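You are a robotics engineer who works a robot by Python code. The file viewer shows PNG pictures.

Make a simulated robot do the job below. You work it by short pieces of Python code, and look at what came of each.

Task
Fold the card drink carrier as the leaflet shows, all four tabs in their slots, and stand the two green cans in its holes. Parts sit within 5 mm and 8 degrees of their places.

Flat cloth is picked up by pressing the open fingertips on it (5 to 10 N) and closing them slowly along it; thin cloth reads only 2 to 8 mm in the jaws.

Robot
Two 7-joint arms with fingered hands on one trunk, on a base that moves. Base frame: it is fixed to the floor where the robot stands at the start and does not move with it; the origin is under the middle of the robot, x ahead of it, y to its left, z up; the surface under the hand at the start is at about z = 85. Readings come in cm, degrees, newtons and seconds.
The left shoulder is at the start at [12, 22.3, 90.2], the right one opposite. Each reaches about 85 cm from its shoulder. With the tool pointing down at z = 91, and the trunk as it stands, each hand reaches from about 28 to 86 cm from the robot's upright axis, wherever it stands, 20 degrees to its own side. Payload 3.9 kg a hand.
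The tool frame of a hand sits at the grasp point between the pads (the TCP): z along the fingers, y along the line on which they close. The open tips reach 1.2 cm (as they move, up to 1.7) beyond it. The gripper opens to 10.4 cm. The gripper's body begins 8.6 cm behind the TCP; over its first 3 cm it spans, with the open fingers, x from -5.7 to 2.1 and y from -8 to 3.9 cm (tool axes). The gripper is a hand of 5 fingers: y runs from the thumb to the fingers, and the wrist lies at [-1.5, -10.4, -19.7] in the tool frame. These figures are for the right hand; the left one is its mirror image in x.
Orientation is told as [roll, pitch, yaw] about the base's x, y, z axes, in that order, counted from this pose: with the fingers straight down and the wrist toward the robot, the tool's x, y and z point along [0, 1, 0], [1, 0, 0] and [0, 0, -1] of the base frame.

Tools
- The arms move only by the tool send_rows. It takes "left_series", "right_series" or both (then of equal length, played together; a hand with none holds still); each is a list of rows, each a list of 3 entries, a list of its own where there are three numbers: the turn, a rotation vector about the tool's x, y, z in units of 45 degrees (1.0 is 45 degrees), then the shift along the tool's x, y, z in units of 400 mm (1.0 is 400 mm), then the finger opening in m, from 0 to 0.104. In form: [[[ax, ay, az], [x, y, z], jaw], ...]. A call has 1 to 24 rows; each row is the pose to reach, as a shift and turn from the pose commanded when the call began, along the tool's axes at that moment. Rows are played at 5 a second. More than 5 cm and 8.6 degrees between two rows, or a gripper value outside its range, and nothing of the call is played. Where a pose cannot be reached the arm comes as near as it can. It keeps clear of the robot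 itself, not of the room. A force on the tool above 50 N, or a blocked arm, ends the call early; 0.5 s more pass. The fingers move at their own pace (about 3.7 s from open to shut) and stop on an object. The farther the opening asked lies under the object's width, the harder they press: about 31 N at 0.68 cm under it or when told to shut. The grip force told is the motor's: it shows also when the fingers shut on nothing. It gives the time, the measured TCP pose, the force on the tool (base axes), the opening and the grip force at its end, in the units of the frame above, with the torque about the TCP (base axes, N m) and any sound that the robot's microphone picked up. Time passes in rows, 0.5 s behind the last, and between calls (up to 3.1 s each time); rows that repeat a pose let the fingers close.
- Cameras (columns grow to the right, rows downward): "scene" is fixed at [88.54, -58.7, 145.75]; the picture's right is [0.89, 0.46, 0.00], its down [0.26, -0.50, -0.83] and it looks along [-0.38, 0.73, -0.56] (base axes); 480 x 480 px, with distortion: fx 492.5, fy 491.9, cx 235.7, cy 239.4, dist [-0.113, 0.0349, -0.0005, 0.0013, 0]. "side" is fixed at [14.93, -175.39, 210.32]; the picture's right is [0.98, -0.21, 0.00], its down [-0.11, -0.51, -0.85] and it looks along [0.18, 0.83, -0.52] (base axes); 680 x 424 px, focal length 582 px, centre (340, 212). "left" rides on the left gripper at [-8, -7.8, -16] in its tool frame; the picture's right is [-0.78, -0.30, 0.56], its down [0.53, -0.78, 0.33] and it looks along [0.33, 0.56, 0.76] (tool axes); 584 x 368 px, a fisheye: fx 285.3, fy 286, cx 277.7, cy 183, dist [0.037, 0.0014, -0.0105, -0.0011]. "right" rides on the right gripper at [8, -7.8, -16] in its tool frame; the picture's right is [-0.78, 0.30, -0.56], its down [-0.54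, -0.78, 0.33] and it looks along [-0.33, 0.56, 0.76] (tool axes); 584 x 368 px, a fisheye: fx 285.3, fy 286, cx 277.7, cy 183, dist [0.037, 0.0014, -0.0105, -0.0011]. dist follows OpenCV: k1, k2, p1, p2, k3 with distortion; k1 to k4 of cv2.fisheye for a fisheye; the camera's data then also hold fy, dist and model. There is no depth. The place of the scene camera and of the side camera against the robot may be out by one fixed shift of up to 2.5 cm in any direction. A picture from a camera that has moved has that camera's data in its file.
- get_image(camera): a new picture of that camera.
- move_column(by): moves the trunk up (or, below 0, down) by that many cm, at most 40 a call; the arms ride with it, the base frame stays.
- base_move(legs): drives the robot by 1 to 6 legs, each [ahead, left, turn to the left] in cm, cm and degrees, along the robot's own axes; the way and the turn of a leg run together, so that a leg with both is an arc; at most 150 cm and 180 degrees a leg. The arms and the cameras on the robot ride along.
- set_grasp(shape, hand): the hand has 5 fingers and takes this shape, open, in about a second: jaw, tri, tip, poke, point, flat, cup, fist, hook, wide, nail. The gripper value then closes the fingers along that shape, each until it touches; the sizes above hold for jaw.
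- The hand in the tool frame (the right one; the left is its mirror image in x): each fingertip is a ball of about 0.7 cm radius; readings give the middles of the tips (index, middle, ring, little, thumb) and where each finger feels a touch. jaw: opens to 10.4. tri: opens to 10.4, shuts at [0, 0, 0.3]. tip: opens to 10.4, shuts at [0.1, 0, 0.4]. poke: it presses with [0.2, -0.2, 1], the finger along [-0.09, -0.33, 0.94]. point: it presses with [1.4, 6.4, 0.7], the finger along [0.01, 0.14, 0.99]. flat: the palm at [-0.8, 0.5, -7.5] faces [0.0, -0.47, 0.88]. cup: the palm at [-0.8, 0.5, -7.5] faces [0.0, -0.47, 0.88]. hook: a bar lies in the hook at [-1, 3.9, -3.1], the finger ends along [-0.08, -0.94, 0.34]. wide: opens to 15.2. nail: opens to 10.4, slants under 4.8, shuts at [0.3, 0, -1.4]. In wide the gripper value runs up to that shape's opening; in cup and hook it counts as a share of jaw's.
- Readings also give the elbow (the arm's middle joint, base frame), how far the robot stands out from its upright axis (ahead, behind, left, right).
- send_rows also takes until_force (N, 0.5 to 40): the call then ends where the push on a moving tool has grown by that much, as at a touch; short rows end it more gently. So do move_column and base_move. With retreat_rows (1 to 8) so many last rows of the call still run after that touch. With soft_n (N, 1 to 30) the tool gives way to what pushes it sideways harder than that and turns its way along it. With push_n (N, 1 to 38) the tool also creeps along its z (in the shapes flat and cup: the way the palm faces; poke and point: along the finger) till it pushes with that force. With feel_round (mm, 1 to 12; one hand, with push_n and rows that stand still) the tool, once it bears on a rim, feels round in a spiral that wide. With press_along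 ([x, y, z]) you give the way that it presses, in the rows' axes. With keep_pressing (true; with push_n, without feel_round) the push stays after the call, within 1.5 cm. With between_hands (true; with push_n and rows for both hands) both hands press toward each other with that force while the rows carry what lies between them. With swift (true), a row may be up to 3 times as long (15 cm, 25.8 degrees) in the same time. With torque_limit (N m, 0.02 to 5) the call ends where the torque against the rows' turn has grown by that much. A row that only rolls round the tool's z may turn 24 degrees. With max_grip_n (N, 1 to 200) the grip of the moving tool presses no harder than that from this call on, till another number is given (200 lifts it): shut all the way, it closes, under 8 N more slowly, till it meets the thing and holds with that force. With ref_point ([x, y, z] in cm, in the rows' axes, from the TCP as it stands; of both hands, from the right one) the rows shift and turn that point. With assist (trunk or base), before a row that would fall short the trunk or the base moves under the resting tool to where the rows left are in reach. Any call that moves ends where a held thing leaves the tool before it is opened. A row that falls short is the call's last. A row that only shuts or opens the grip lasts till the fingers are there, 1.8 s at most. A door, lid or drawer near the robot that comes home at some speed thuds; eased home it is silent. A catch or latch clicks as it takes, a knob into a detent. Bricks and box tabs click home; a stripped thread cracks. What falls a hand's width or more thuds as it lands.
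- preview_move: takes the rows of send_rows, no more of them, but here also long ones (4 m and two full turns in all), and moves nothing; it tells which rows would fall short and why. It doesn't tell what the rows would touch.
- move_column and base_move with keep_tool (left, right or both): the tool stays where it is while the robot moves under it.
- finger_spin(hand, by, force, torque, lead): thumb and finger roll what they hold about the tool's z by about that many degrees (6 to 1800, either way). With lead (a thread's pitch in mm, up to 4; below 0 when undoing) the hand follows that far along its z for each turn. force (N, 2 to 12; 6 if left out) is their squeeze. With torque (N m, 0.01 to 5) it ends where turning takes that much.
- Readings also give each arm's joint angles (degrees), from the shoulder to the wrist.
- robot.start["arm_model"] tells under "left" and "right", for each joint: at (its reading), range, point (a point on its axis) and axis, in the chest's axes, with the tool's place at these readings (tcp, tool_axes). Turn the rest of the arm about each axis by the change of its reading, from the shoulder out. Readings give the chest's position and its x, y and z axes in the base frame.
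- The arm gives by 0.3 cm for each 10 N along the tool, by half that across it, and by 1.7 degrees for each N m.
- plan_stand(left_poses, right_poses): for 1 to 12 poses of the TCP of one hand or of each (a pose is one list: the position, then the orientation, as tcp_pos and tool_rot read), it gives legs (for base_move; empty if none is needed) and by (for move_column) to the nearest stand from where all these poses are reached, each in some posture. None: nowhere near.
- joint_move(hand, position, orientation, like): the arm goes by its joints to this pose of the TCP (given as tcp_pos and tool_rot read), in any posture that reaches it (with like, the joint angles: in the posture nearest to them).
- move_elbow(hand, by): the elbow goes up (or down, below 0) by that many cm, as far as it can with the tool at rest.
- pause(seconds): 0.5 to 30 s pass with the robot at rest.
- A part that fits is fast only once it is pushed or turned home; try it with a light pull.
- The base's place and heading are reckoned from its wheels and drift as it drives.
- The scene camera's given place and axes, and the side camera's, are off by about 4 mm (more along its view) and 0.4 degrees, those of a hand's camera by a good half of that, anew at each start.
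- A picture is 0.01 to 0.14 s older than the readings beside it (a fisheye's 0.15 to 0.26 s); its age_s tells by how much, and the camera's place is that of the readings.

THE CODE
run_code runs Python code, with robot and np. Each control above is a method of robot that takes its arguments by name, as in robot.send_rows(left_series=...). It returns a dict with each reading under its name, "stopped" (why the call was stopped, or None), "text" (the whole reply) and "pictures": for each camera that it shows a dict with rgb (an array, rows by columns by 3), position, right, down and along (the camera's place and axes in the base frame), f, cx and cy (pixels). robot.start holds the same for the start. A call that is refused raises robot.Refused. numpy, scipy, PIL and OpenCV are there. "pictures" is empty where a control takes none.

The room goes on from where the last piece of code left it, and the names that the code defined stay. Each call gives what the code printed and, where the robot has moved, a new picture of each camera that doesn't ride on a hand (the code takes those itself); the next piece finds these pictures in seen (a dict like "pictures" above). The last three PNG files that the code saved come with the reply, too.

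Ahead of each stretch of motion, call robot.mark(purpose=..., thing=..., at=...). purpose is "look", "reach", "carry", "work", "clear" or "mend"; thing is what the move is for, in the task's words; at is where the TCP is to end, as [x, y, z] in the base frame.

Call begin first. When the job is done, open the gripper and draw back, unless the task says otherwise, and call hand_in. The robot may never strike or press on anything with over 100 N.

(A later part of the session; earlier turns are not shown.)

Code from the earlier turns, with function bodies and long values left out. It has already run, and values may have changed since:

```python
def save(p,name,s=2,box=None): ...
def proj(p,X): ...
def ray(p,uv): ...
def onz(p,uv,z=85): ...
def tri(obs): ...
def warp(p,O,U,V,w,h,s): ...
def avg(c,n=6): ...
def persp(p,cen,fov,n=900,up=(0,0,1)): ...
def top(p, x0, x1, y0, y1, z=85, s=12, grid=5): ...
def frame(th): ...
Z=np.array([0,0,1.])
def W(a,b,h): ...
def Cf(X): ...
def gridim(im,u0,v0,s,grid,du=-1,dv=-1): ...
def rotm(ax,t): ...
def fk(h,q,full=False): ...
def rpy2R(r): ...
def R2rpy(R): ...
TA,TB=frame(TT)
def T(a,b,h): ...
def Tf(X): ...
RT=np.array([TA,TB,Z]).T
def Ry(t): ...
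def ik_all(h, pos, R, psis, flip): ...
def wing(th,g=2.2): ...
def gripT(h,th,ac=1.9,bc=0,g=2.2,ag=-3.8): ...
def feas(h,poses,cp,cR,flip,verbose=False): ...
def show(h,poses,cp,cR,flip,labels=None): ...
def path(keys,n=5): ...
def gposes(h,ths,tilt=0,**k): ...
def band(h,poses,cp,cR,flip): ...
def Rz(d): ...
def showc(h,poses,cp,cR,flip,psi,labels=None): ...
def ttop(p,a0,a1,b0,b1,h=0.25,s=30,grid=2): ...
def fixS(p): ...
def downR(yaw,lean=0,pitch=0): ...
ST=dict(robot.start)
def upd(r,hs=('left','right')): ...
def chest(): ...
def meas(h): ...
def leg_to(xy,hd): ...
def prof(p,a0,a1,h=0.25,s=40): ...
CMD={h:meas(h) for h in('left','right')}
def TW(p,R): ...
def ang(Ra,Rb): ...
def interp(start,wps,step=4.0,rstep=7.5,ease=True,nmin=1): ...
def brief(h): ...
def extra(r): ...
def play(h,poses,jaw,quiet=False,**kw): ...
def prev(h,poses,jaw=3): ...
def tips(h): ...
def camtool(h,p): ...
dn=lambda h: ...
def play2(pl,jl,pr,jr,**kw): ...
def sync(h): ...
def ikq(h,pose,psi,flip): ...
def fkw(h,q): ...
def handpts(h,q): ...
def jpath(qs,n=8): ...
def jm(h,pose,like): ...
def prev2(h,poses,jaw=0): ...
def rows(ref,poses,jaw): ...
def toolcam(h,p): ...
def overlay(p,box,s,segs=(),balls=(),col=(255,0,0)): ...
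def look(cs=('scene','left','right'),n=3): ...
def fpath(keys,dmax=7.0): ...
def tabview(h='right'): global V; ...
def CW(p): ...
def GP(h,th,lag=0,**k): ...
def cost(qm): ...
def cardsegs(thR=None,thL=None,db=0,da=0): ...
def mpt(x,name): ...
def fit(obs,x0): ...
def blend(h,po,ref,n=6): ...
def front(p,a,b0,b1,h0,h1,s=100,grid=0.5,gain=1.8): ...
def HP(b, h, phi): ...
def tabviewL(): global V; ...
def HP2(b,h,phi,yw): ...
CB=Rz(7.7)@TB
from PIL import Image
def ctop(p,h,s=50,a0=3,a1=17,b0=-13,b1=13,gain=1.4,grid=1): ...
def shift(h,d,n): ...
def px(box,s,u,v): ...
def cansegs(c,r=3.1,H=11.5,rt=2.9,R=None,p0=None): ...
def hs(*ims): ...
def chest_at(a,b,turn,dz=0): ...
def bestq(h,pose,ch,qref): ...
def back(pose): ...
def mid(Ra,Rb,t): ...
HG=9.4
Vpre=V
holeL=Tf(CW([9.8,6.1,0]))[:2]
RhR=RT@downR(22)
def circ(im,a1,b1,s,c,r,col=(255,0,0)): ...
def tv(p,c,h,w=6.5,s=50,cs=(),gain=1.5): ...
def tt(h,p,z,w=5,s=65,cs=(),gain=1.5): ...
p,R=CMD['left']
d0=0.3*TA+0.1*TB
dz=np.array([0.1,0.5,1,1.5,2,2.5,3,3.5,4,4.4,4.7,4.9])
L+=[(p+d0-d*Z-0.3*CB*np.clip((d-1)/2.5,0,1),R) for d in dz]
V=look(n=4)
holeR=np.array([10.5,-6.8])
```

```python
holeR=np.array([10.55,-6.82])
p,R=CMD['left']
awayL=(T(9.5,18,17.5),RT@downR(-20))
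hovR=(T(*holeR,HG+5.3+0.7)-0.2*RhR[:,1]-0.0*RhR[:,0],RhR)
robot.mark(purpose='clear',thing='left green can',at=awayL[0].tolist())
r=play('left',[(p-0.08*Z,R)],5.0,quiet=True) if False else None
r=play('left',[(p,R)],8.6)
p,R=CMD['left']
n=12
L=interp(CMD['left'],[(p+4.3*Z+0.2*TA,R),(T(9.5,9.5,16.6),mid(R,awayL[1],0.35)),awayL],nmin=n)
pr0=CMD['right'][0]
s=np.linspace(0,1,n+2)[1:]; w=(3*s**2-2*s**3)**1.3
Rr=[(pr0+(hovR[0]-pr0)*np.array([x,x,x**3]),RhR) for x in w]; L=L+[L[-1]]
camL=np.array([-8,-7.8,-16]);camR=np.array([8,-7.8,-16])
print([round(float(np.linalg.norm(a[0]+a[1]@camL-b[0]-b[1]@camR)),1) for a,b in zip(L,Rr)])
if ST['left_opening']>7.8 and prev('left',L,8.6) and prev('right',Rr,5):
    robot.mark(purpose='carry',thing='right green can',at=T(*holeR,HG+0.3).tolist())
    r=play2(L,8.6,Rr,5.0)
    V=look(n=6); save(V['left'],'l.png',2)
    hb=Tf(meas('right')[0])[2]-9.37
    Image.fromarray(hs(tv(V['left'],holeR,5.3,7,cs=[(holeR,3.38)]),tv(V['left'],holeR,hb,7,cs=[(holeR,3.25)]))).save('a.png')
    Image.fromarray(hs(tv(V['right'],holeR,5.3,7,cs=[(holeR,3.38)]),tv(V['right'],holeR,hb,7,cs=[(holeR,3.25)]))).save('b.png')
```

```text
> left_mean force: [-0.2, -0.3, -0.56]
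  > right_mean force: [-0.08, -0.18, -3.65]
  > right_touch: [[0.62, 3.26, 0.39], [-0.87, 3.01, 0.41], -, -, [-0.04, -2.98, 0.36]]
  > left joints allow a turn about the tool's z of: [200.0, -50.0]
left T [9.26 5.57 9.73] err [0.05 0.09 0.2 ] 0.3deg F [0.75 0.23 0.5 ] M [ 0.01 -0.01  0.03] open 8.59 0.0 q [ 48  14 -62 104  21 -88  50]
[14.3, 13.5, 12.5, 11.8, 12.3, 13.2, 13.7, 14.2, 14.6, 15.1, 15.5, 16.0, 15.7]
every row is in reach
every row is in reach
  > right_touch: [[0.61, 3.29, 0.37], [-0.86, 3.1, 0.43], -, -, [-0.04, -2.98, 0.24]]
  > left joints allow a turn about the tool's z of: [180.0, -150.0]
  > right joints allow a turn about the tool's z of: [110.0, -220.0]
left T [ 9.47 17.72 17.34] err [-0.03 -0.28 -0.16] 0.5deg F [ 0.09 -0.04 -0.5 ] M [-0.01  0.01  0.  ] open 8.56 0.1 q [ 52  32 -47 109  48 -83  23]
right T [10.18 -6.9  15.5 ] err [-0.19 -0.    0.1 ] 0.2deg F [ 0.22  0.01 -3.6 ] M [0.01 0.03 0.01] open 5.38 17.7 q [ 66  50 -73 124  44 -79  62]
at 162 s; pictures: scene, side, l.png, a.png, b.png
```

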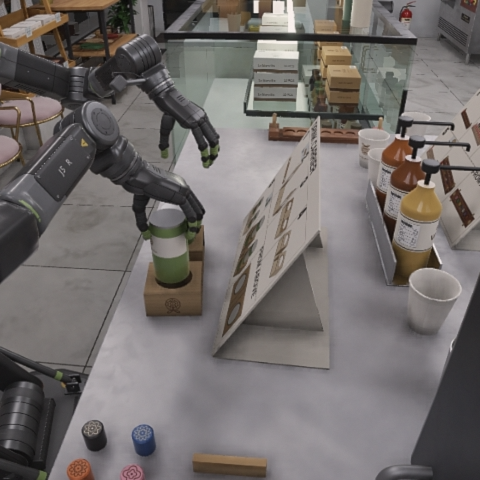

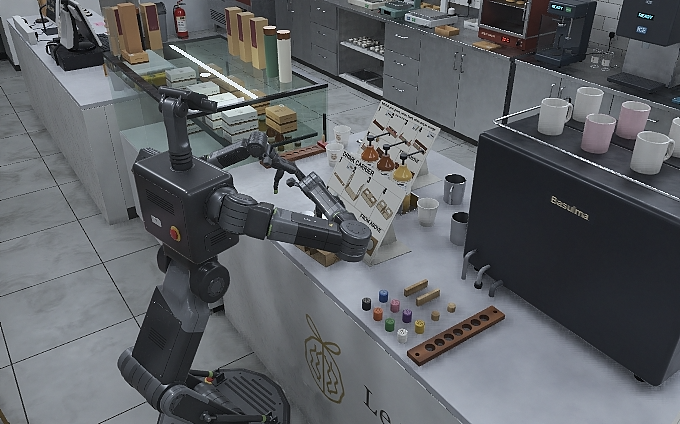

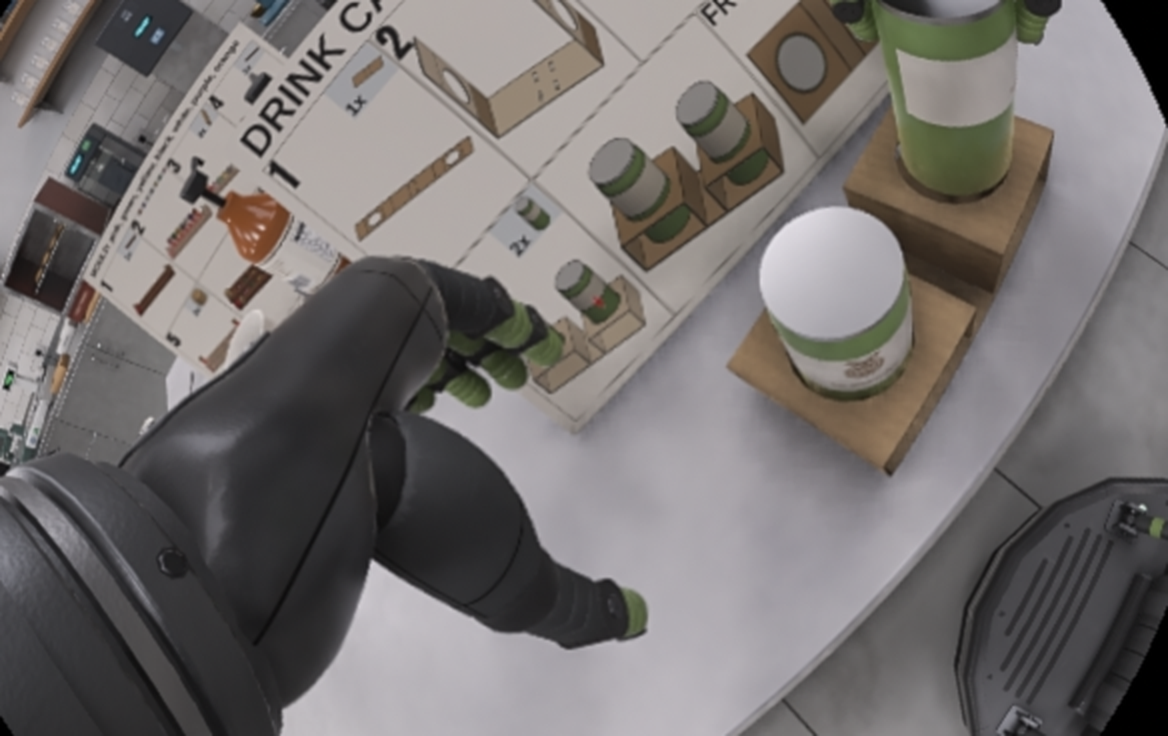

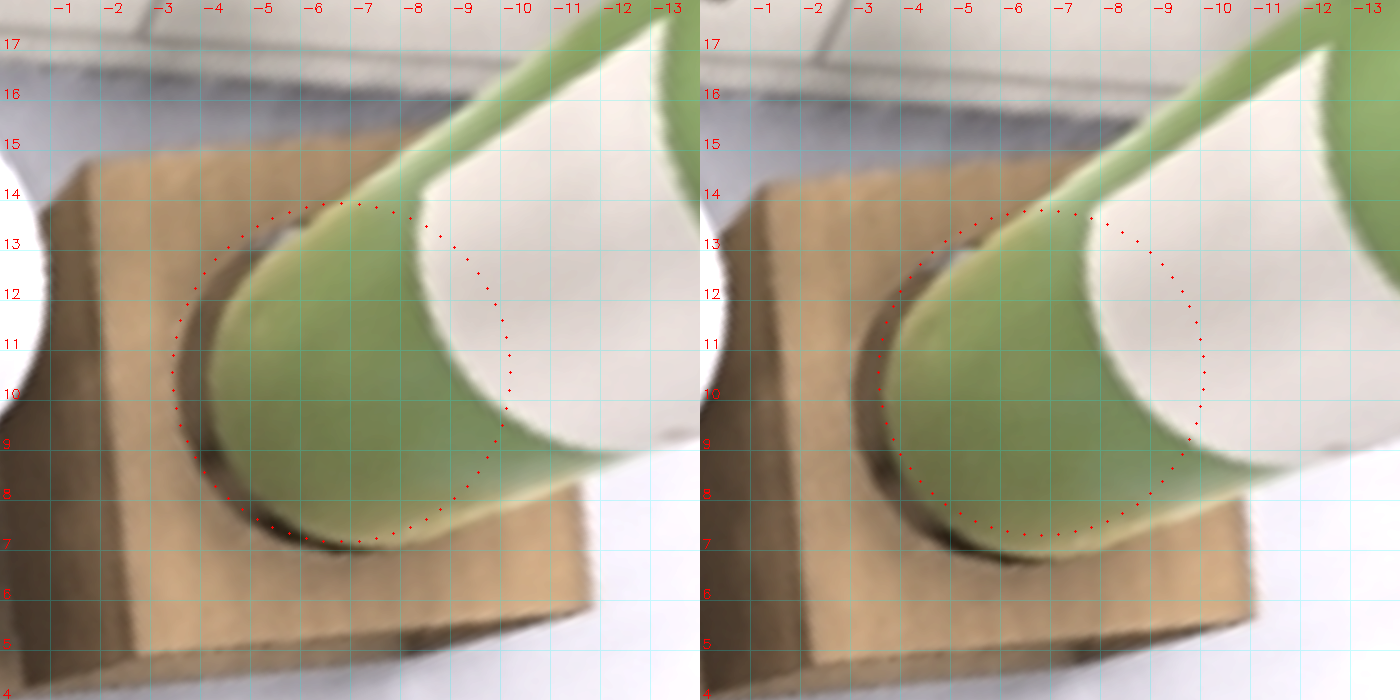

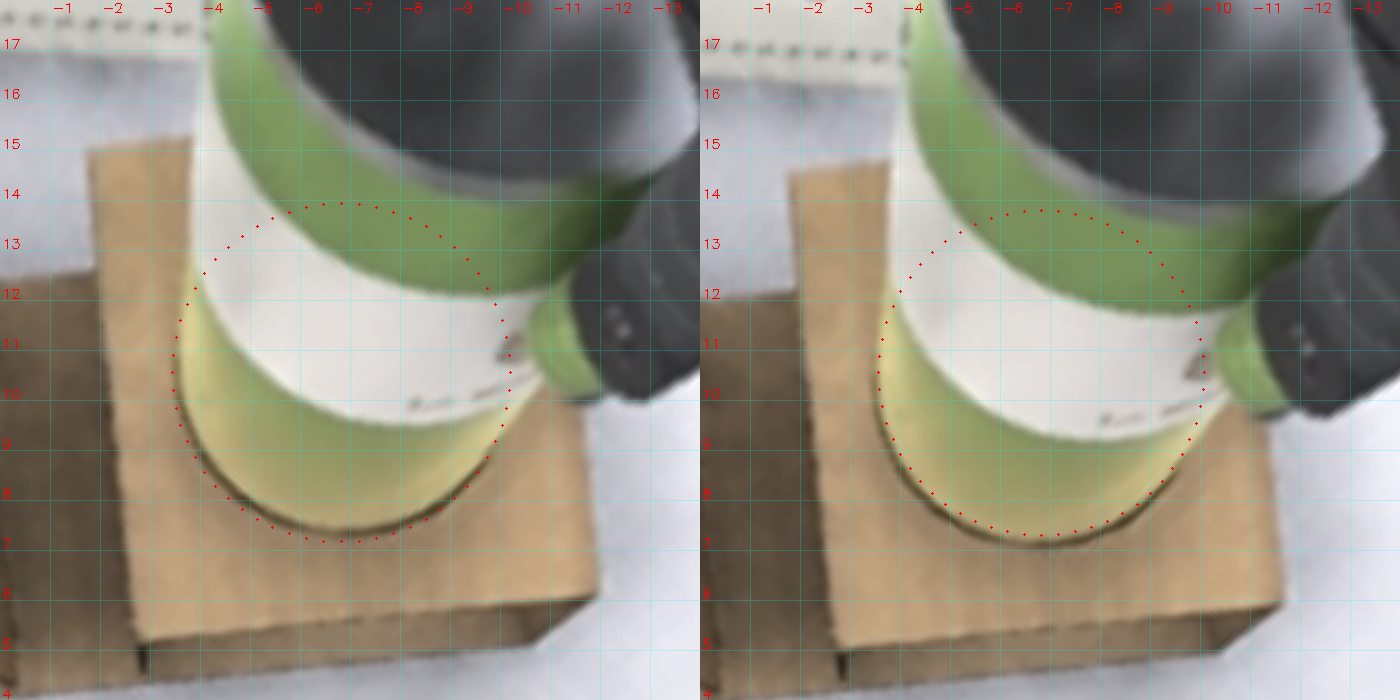

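```python
p,R=CMD['right']
dz=np.array([0.15,0.4,0.7,1.05,1.5,2,2.5,3,3.5,4,4.5,5,5.4,5.7,5.9])
Rr=[(p+0.15*TA*min(1,d/0.3)-d*Z-0.08*CB*np.clip((d-2)/2.5,0,1),R) for d in dz]
r=play('right',Rr,5.0,until_force=3.5)
V=look(n=4); save(V['left'],'l.png',4,(350,0,570,250)); save(V['right'],'r.png',3,(40,100,380,340))
Image.fromarray(hs(tv(V['left'],holeR,5.3,7,cs=[(holeR,3.38)]),tv(V['right'],holeR,5.3,7,cs=[(holeR,3.38)]))).save('a.png')
```

```text
STOPPED stopped in row 15 (right hand): the force on the tool changed by as much as was asked; the commanded pose now lies on the row's line, as far along as the tool got
  > right_touch: [[0.64, 3.36, 0.47], [-0.93, 3.12, 0.47], -, -, [-0.02, -3.0, 0.41]]
  > right joints allow a turn about the tool's z of: [110.0, -220.0]
  > stopped in row 15 (right hand): the force on the tool changed by as much as was asked; the commanded pose now lies on the row's line, as far along as the tool got
right T [10.35 -6.91  9.83] err [0. 0. 0.] 0.0deg F [-0.37  0.15 -0.8 ] M [ 0.   -0.02 -0.03] open 5.46 21.1 q [ 59  50 -76 120  36 -73  63]
at 166 s; pictures: scene, side, l.png, r.png, a.png
```

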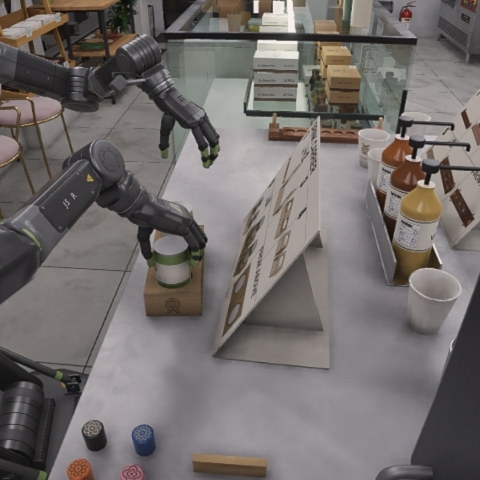

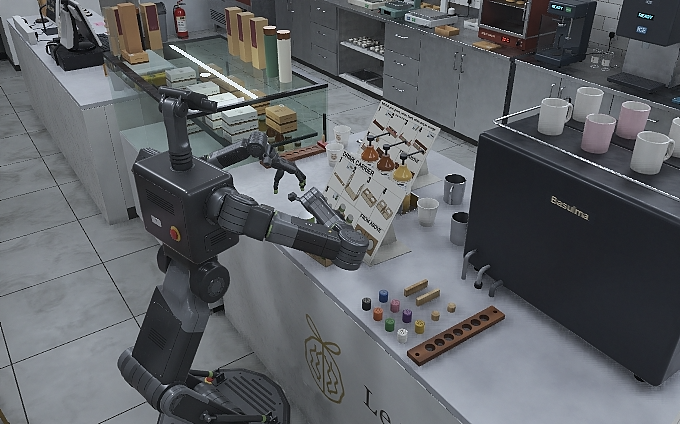

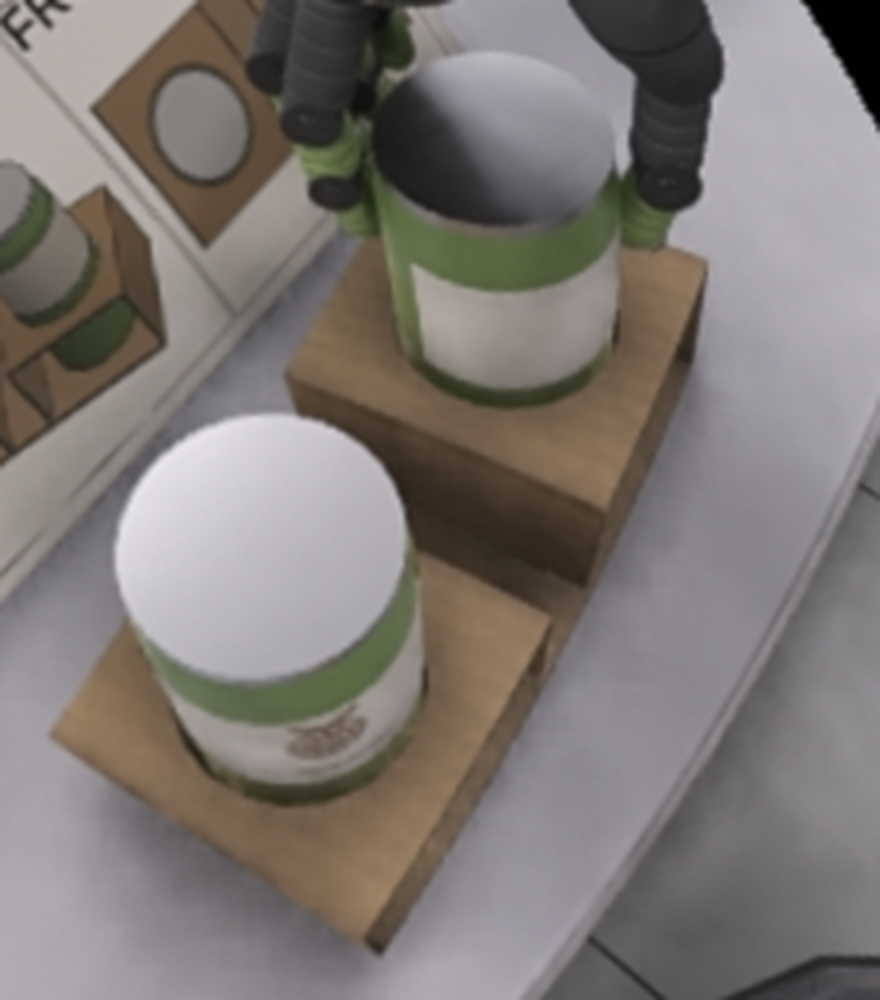

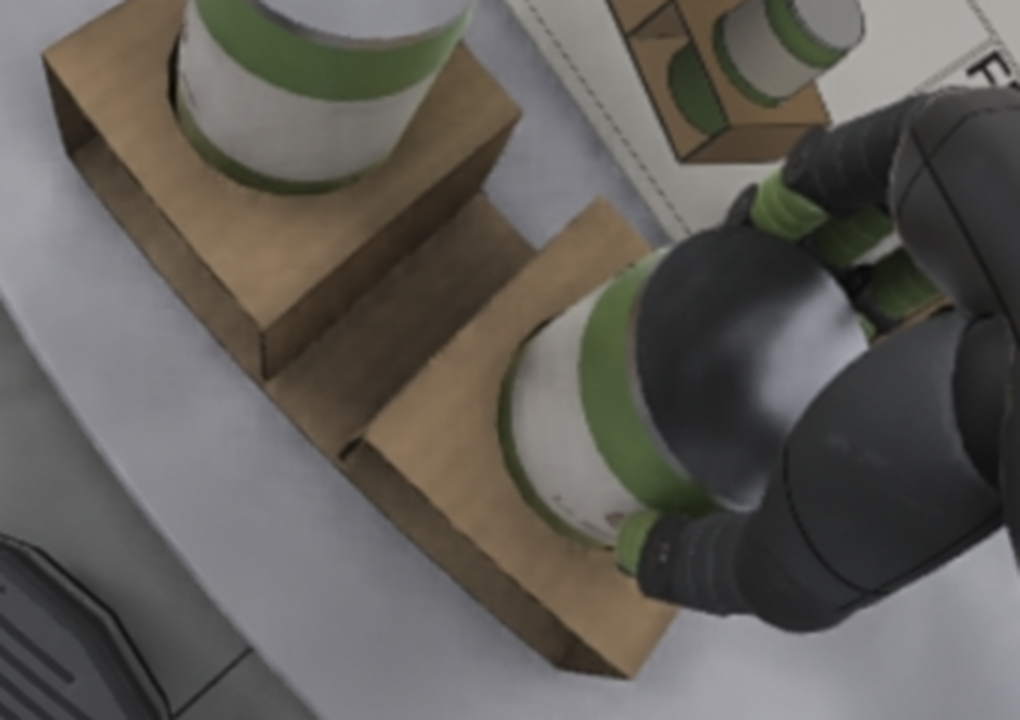

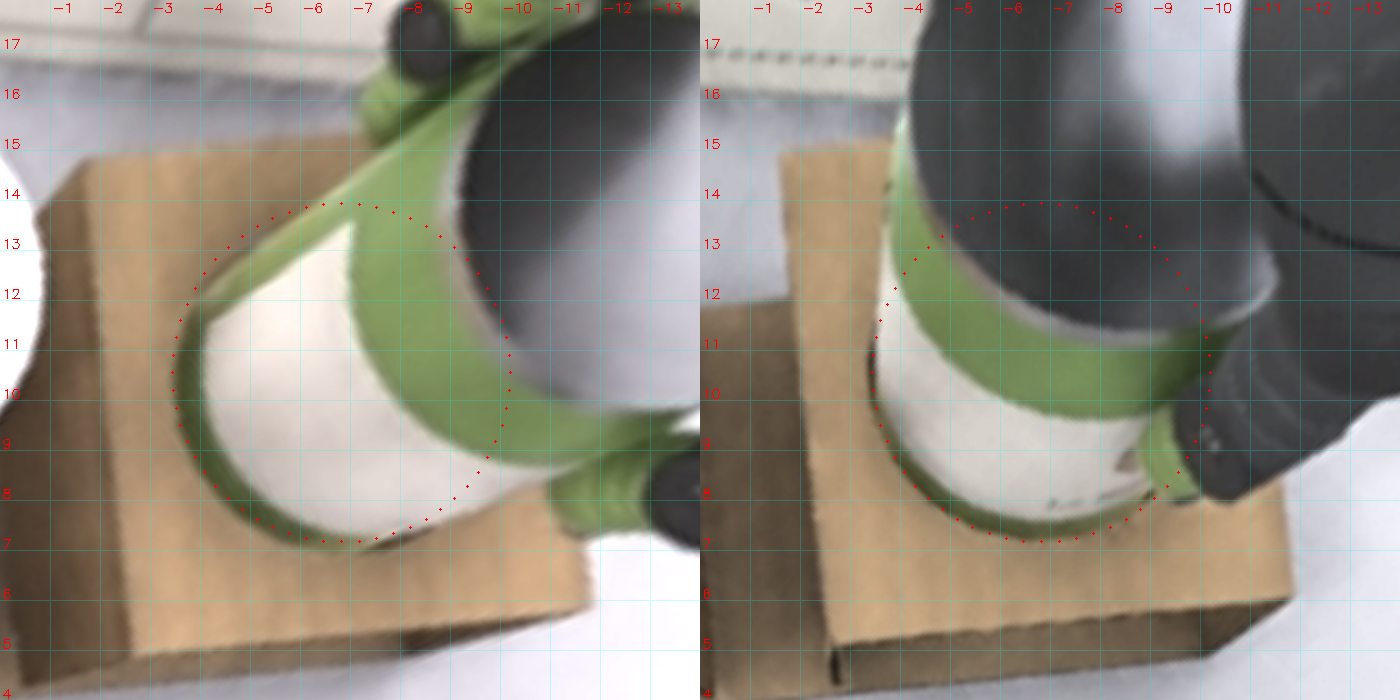

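```python
sync('right')
p,R=CMD['right']
awayR=(T(1,-21,19.5),RT@downR(22)); awayL2=(T(1,21,19.5),RT@downR(-20))
robot.mark(purpose='clear',thing='right green can',at=awayR[0].tolist())
r=play('right',[(p,R)],8.6)
n=12
Rr=interp(CMD['right'],[(p+4.5*Z+0.2*TA,R),(T(8.5,-10,17),R),awayR],nmin=n)
L=interp(CMD['left'],[awayL2],nmin=len(Rr))
if ST['right_opening']>7.8 and prev('left',L,8.6) and prev('right',Rr,8.6):
    r=play2(L,8.6,Rr,8.6)
    V=look(n=6); save(V['left'],'l.png',2); save(V['right'],'r.png',2); save(V['scene'],'s.png',5,(110,170,270,340))
```

```text
sync right [10.45 -6.92  9.68] d [ 0.11 -0.01 -0.15] 0.19
  > left_mean force: [0.05, 0.2, -0.01]
  > right_mean force: [0.14, -0.32, -0.31]
  > right joints allow a turn about the tool's z of: [110.0, -220.0]
right T [10.36 -6.87  9.81] err [-0.09  0.06  0.13] 0.2deg F [-1.1 -0.3  0.3] M [-0.02 -0.    0.03] open 8.66 0.1 q [ 60  49 -76 120  36 -73  63]
every row is in reach
right hand would fall short: row 11, 12 (row 11: joint 4 at its end (1 is at the shoulder); short by 1.3 cm and 0.0 degrees; the last pose is in reach with the trunk moved by -15.0 cm; with assist the robot looks for a place from which the rows are in reach)
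at 168 s; pictures: scene, side
```

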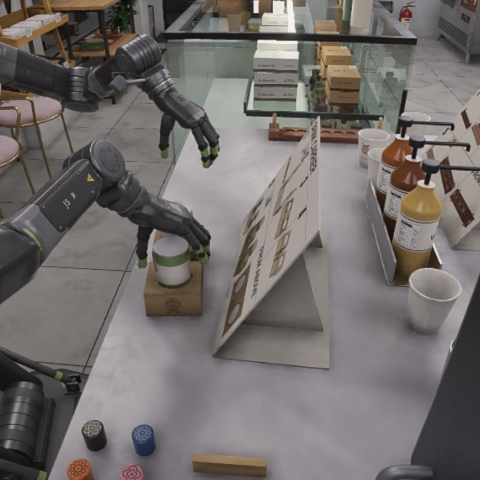

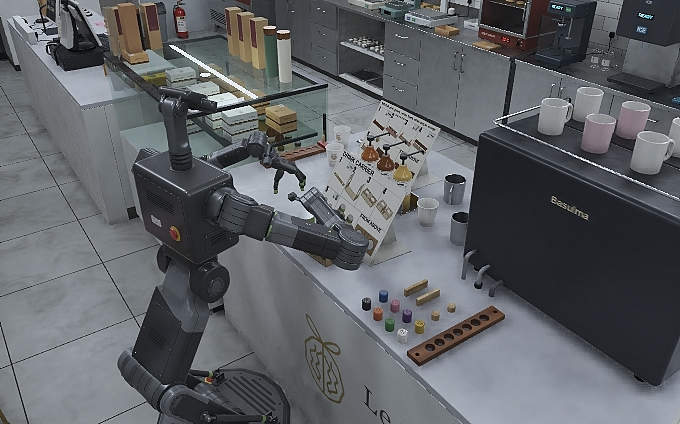

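```python
p,R=CMD['right']
awayR=(T(5,-24,20),RT@downR(28)); awayL2=(T(0,20,19.5),RT@downR(-20))
robot.mark(purpose='clear',thing='right green can',at=awayR[0].tolist())
Rr=interp(CMD['right'],[(p+4.5*Z+0.2*TA,R),(T(9.5,-10,17),R),awayR],nmin=12)
L=interp(CMD['left'],[awayL2],nmin=len(Rr))
if prev('left',L,8.6) and prev('right',Rr,8.6):
    r=play2(L,8.6,Rr,8.6)
    V=look(n=6); save(V['left'],'l.png',2); save(V['right'],'r.png',2); save(V['scene'],'s.png',5,(110,170,270,340))
```

```text
every row is in reach
every row is in reach
  > left joints allow a turn about the tool's z of: [210.0, -120.0]
  > right joints allow a turn about the tool's z of: [120.0, -210.0]
left T [ 0.01 19.6  19.47] err [ 0.01 -0.4  -0.03] 0.5deg F [-0.18 -0.68  0.8 ] M [0.   0.03 0.03] open 8.56 0.1 q [ 47  43 -42 129  53 -88  31]
right T [  4.92 -23.93  20.04] err [-0.08  0.07  0.04] 0.4deg F [ 0.99 -0.74  0.6 ] M [0.02 0.02 0.03] open 8.63 0.1 q [ 62  90 -64 136  67 -57  38]
at 171 s; pictures: scene, side, l.png, r.png, s.png
```

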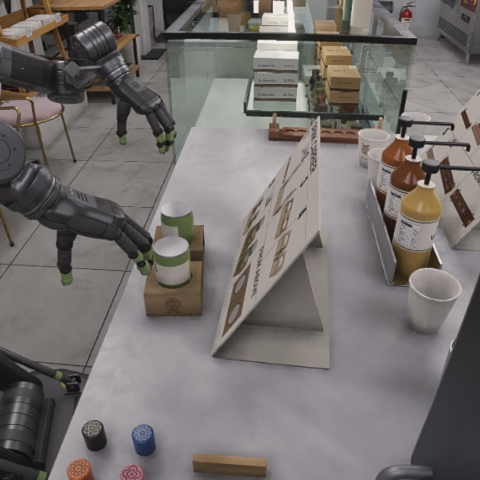

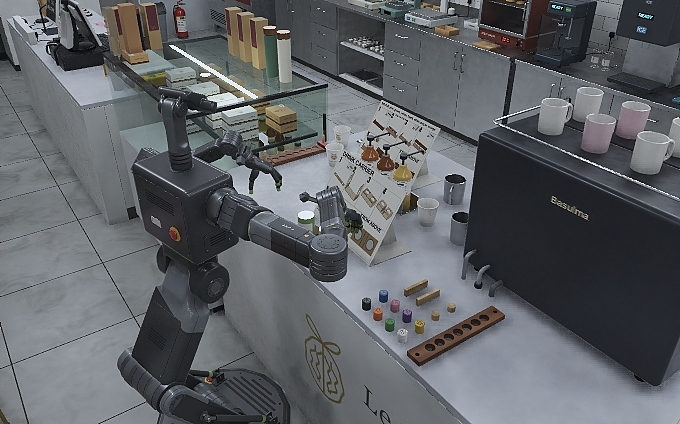

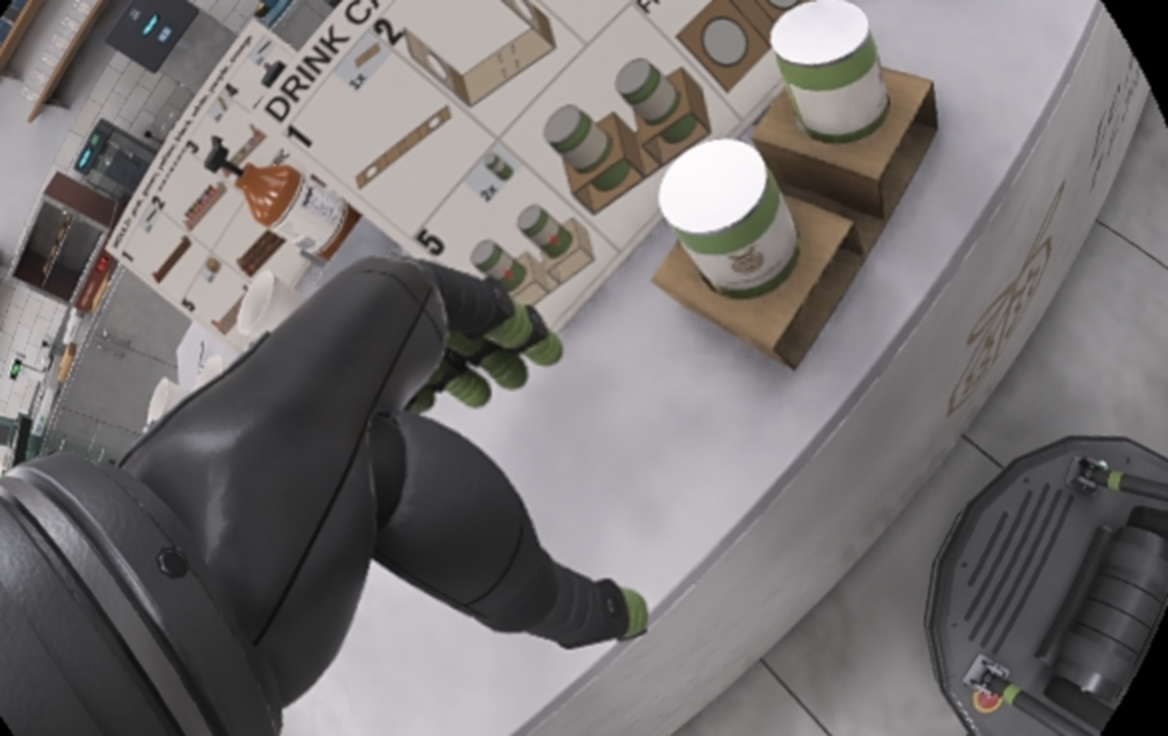

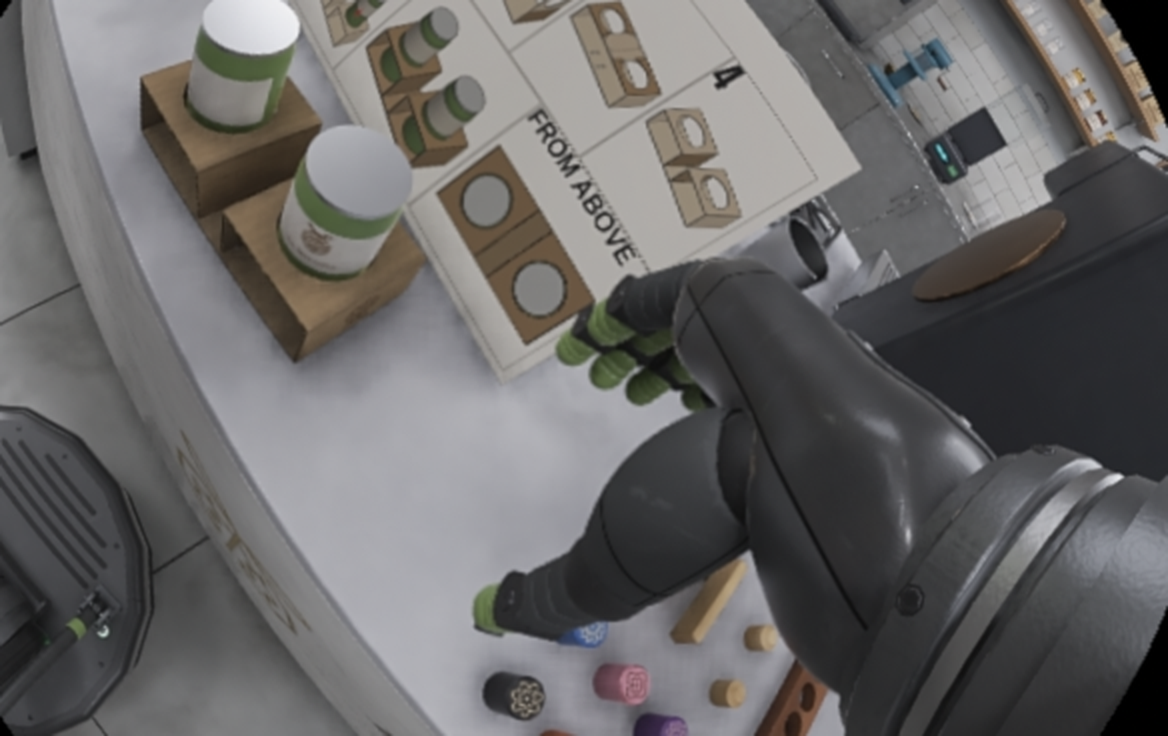

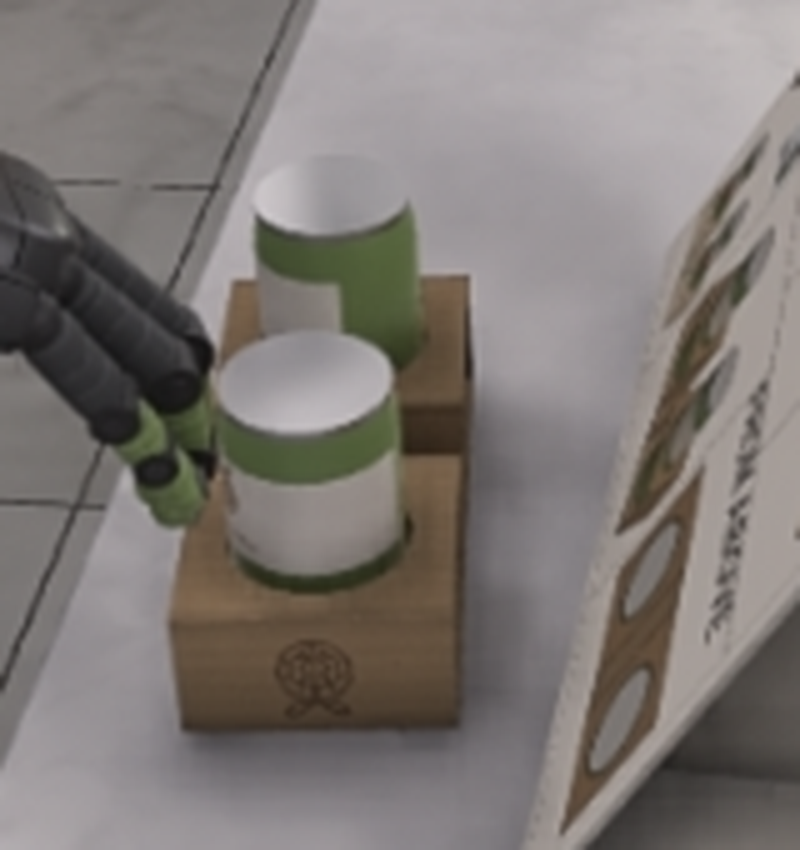

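```python
AC,BC,YAW=9.85,-0.8,6.0
def strip(p,h,a0=4,a1=16): return ctop(p,h,s=45,a0=a0,a1=a1,b0=-14,b1=13,gain=1.0 if h>10 else 1.7)
Image.fromarray(np.vstack([strip(V['left'],11.85),strip(V['left'],5.3,3,8),strip(V['left'],0.3,3,8)])).save('a.png')
Image.fromarray(np.vstack([strip(V['right'],11.85),strip(V['right'],5.3,3,8),strip(V['right'],0.3,3,8)])).save('b.png')
s0=np.asarray(robot.start['pictures']['scene']['rgb']).astype(np.uint8)
Image.fromarray(np.hstack([s0,np.asarray(V['scene']['rgb']).astype(np.uint8)])).resize((1440,720),Image.LANCZOS).save('c.png')
```

```text
at 171 s; pictures: a.png, b.png, c.png
```

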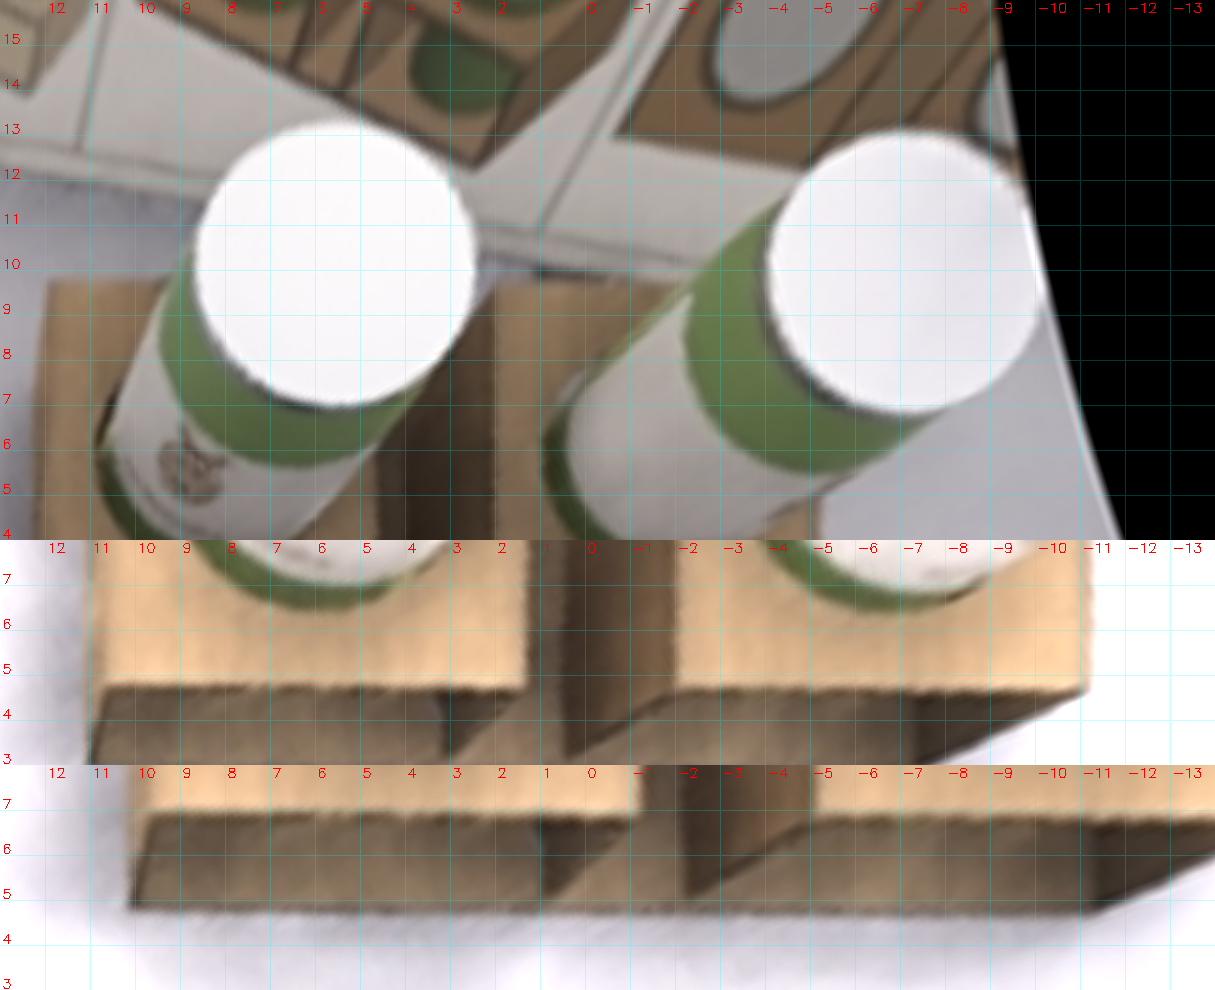

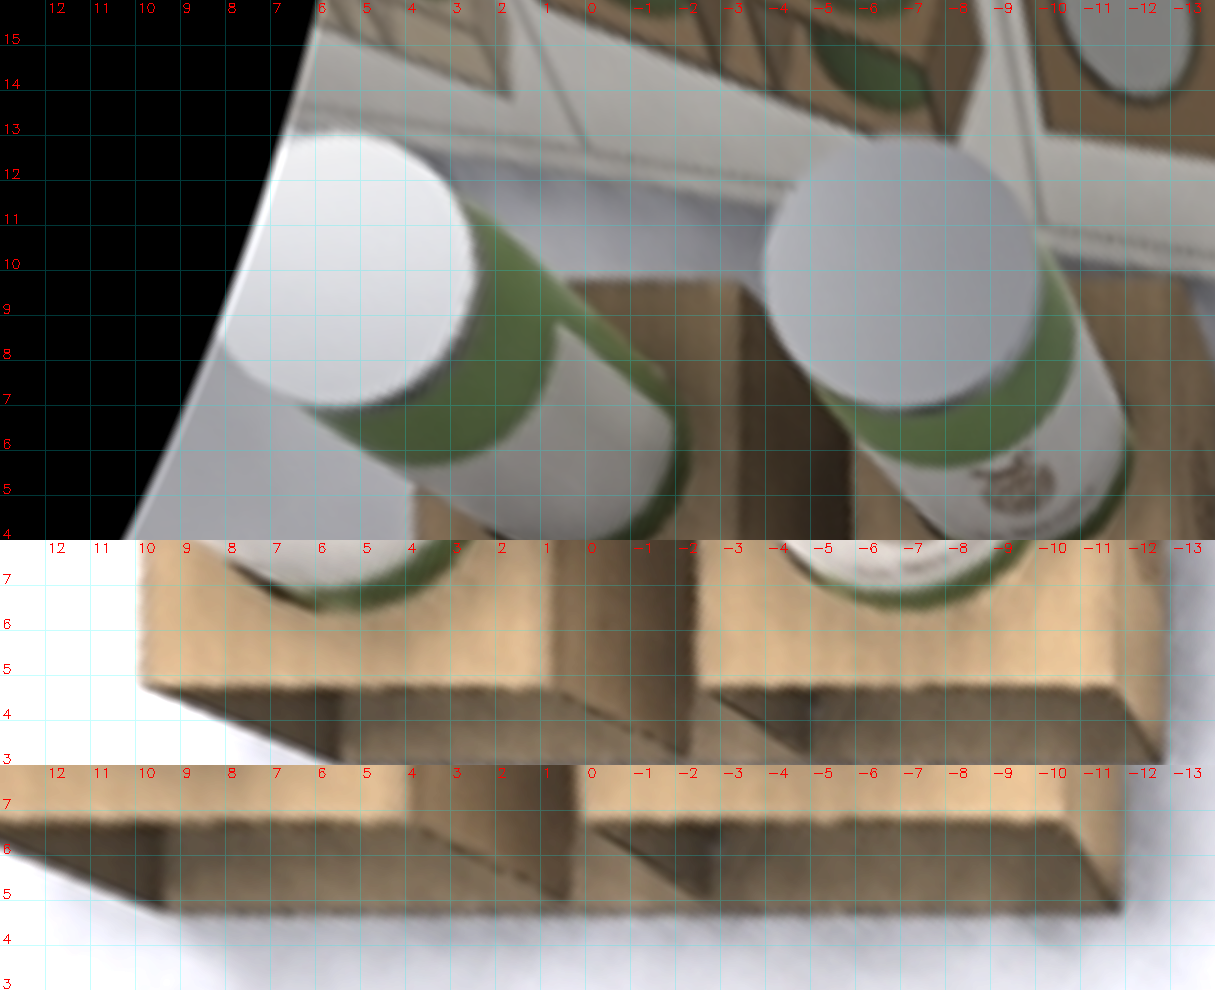

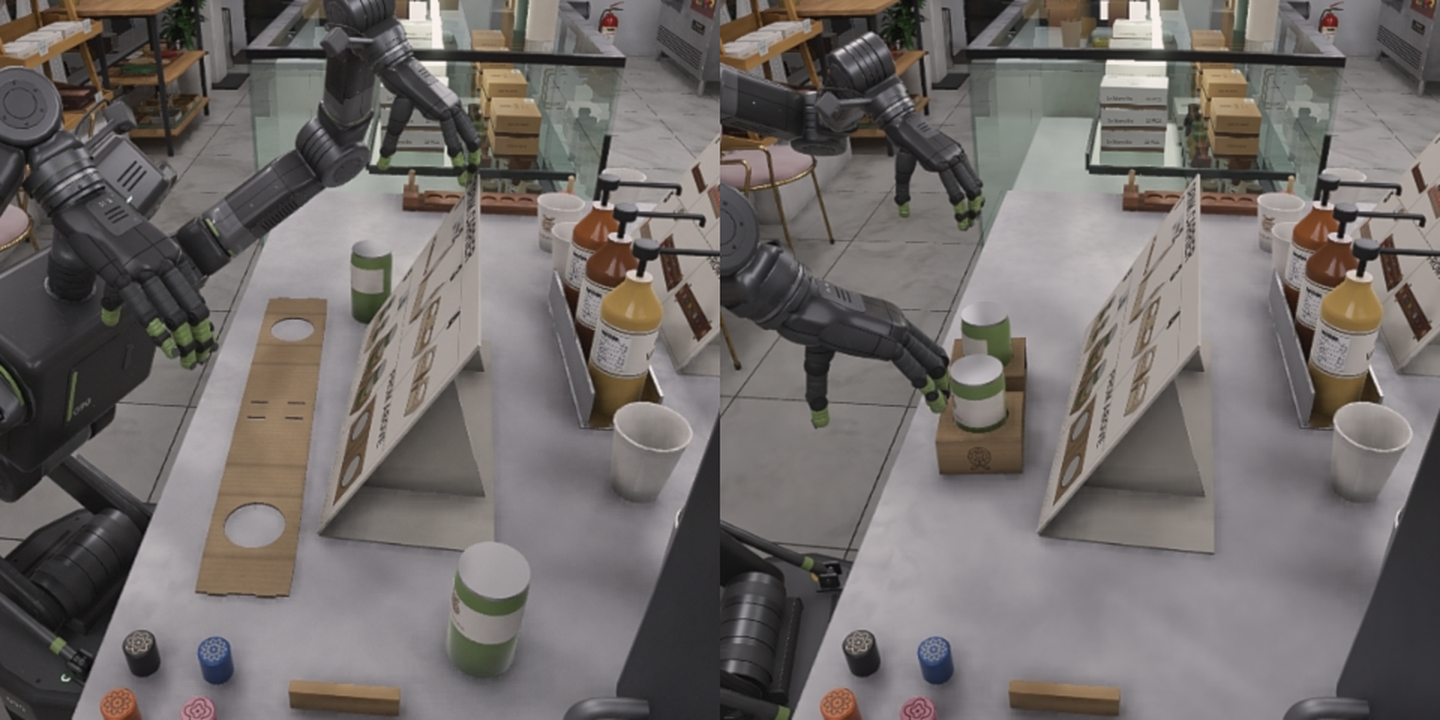

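Request:
hand_in()

```text
Handed in.
```

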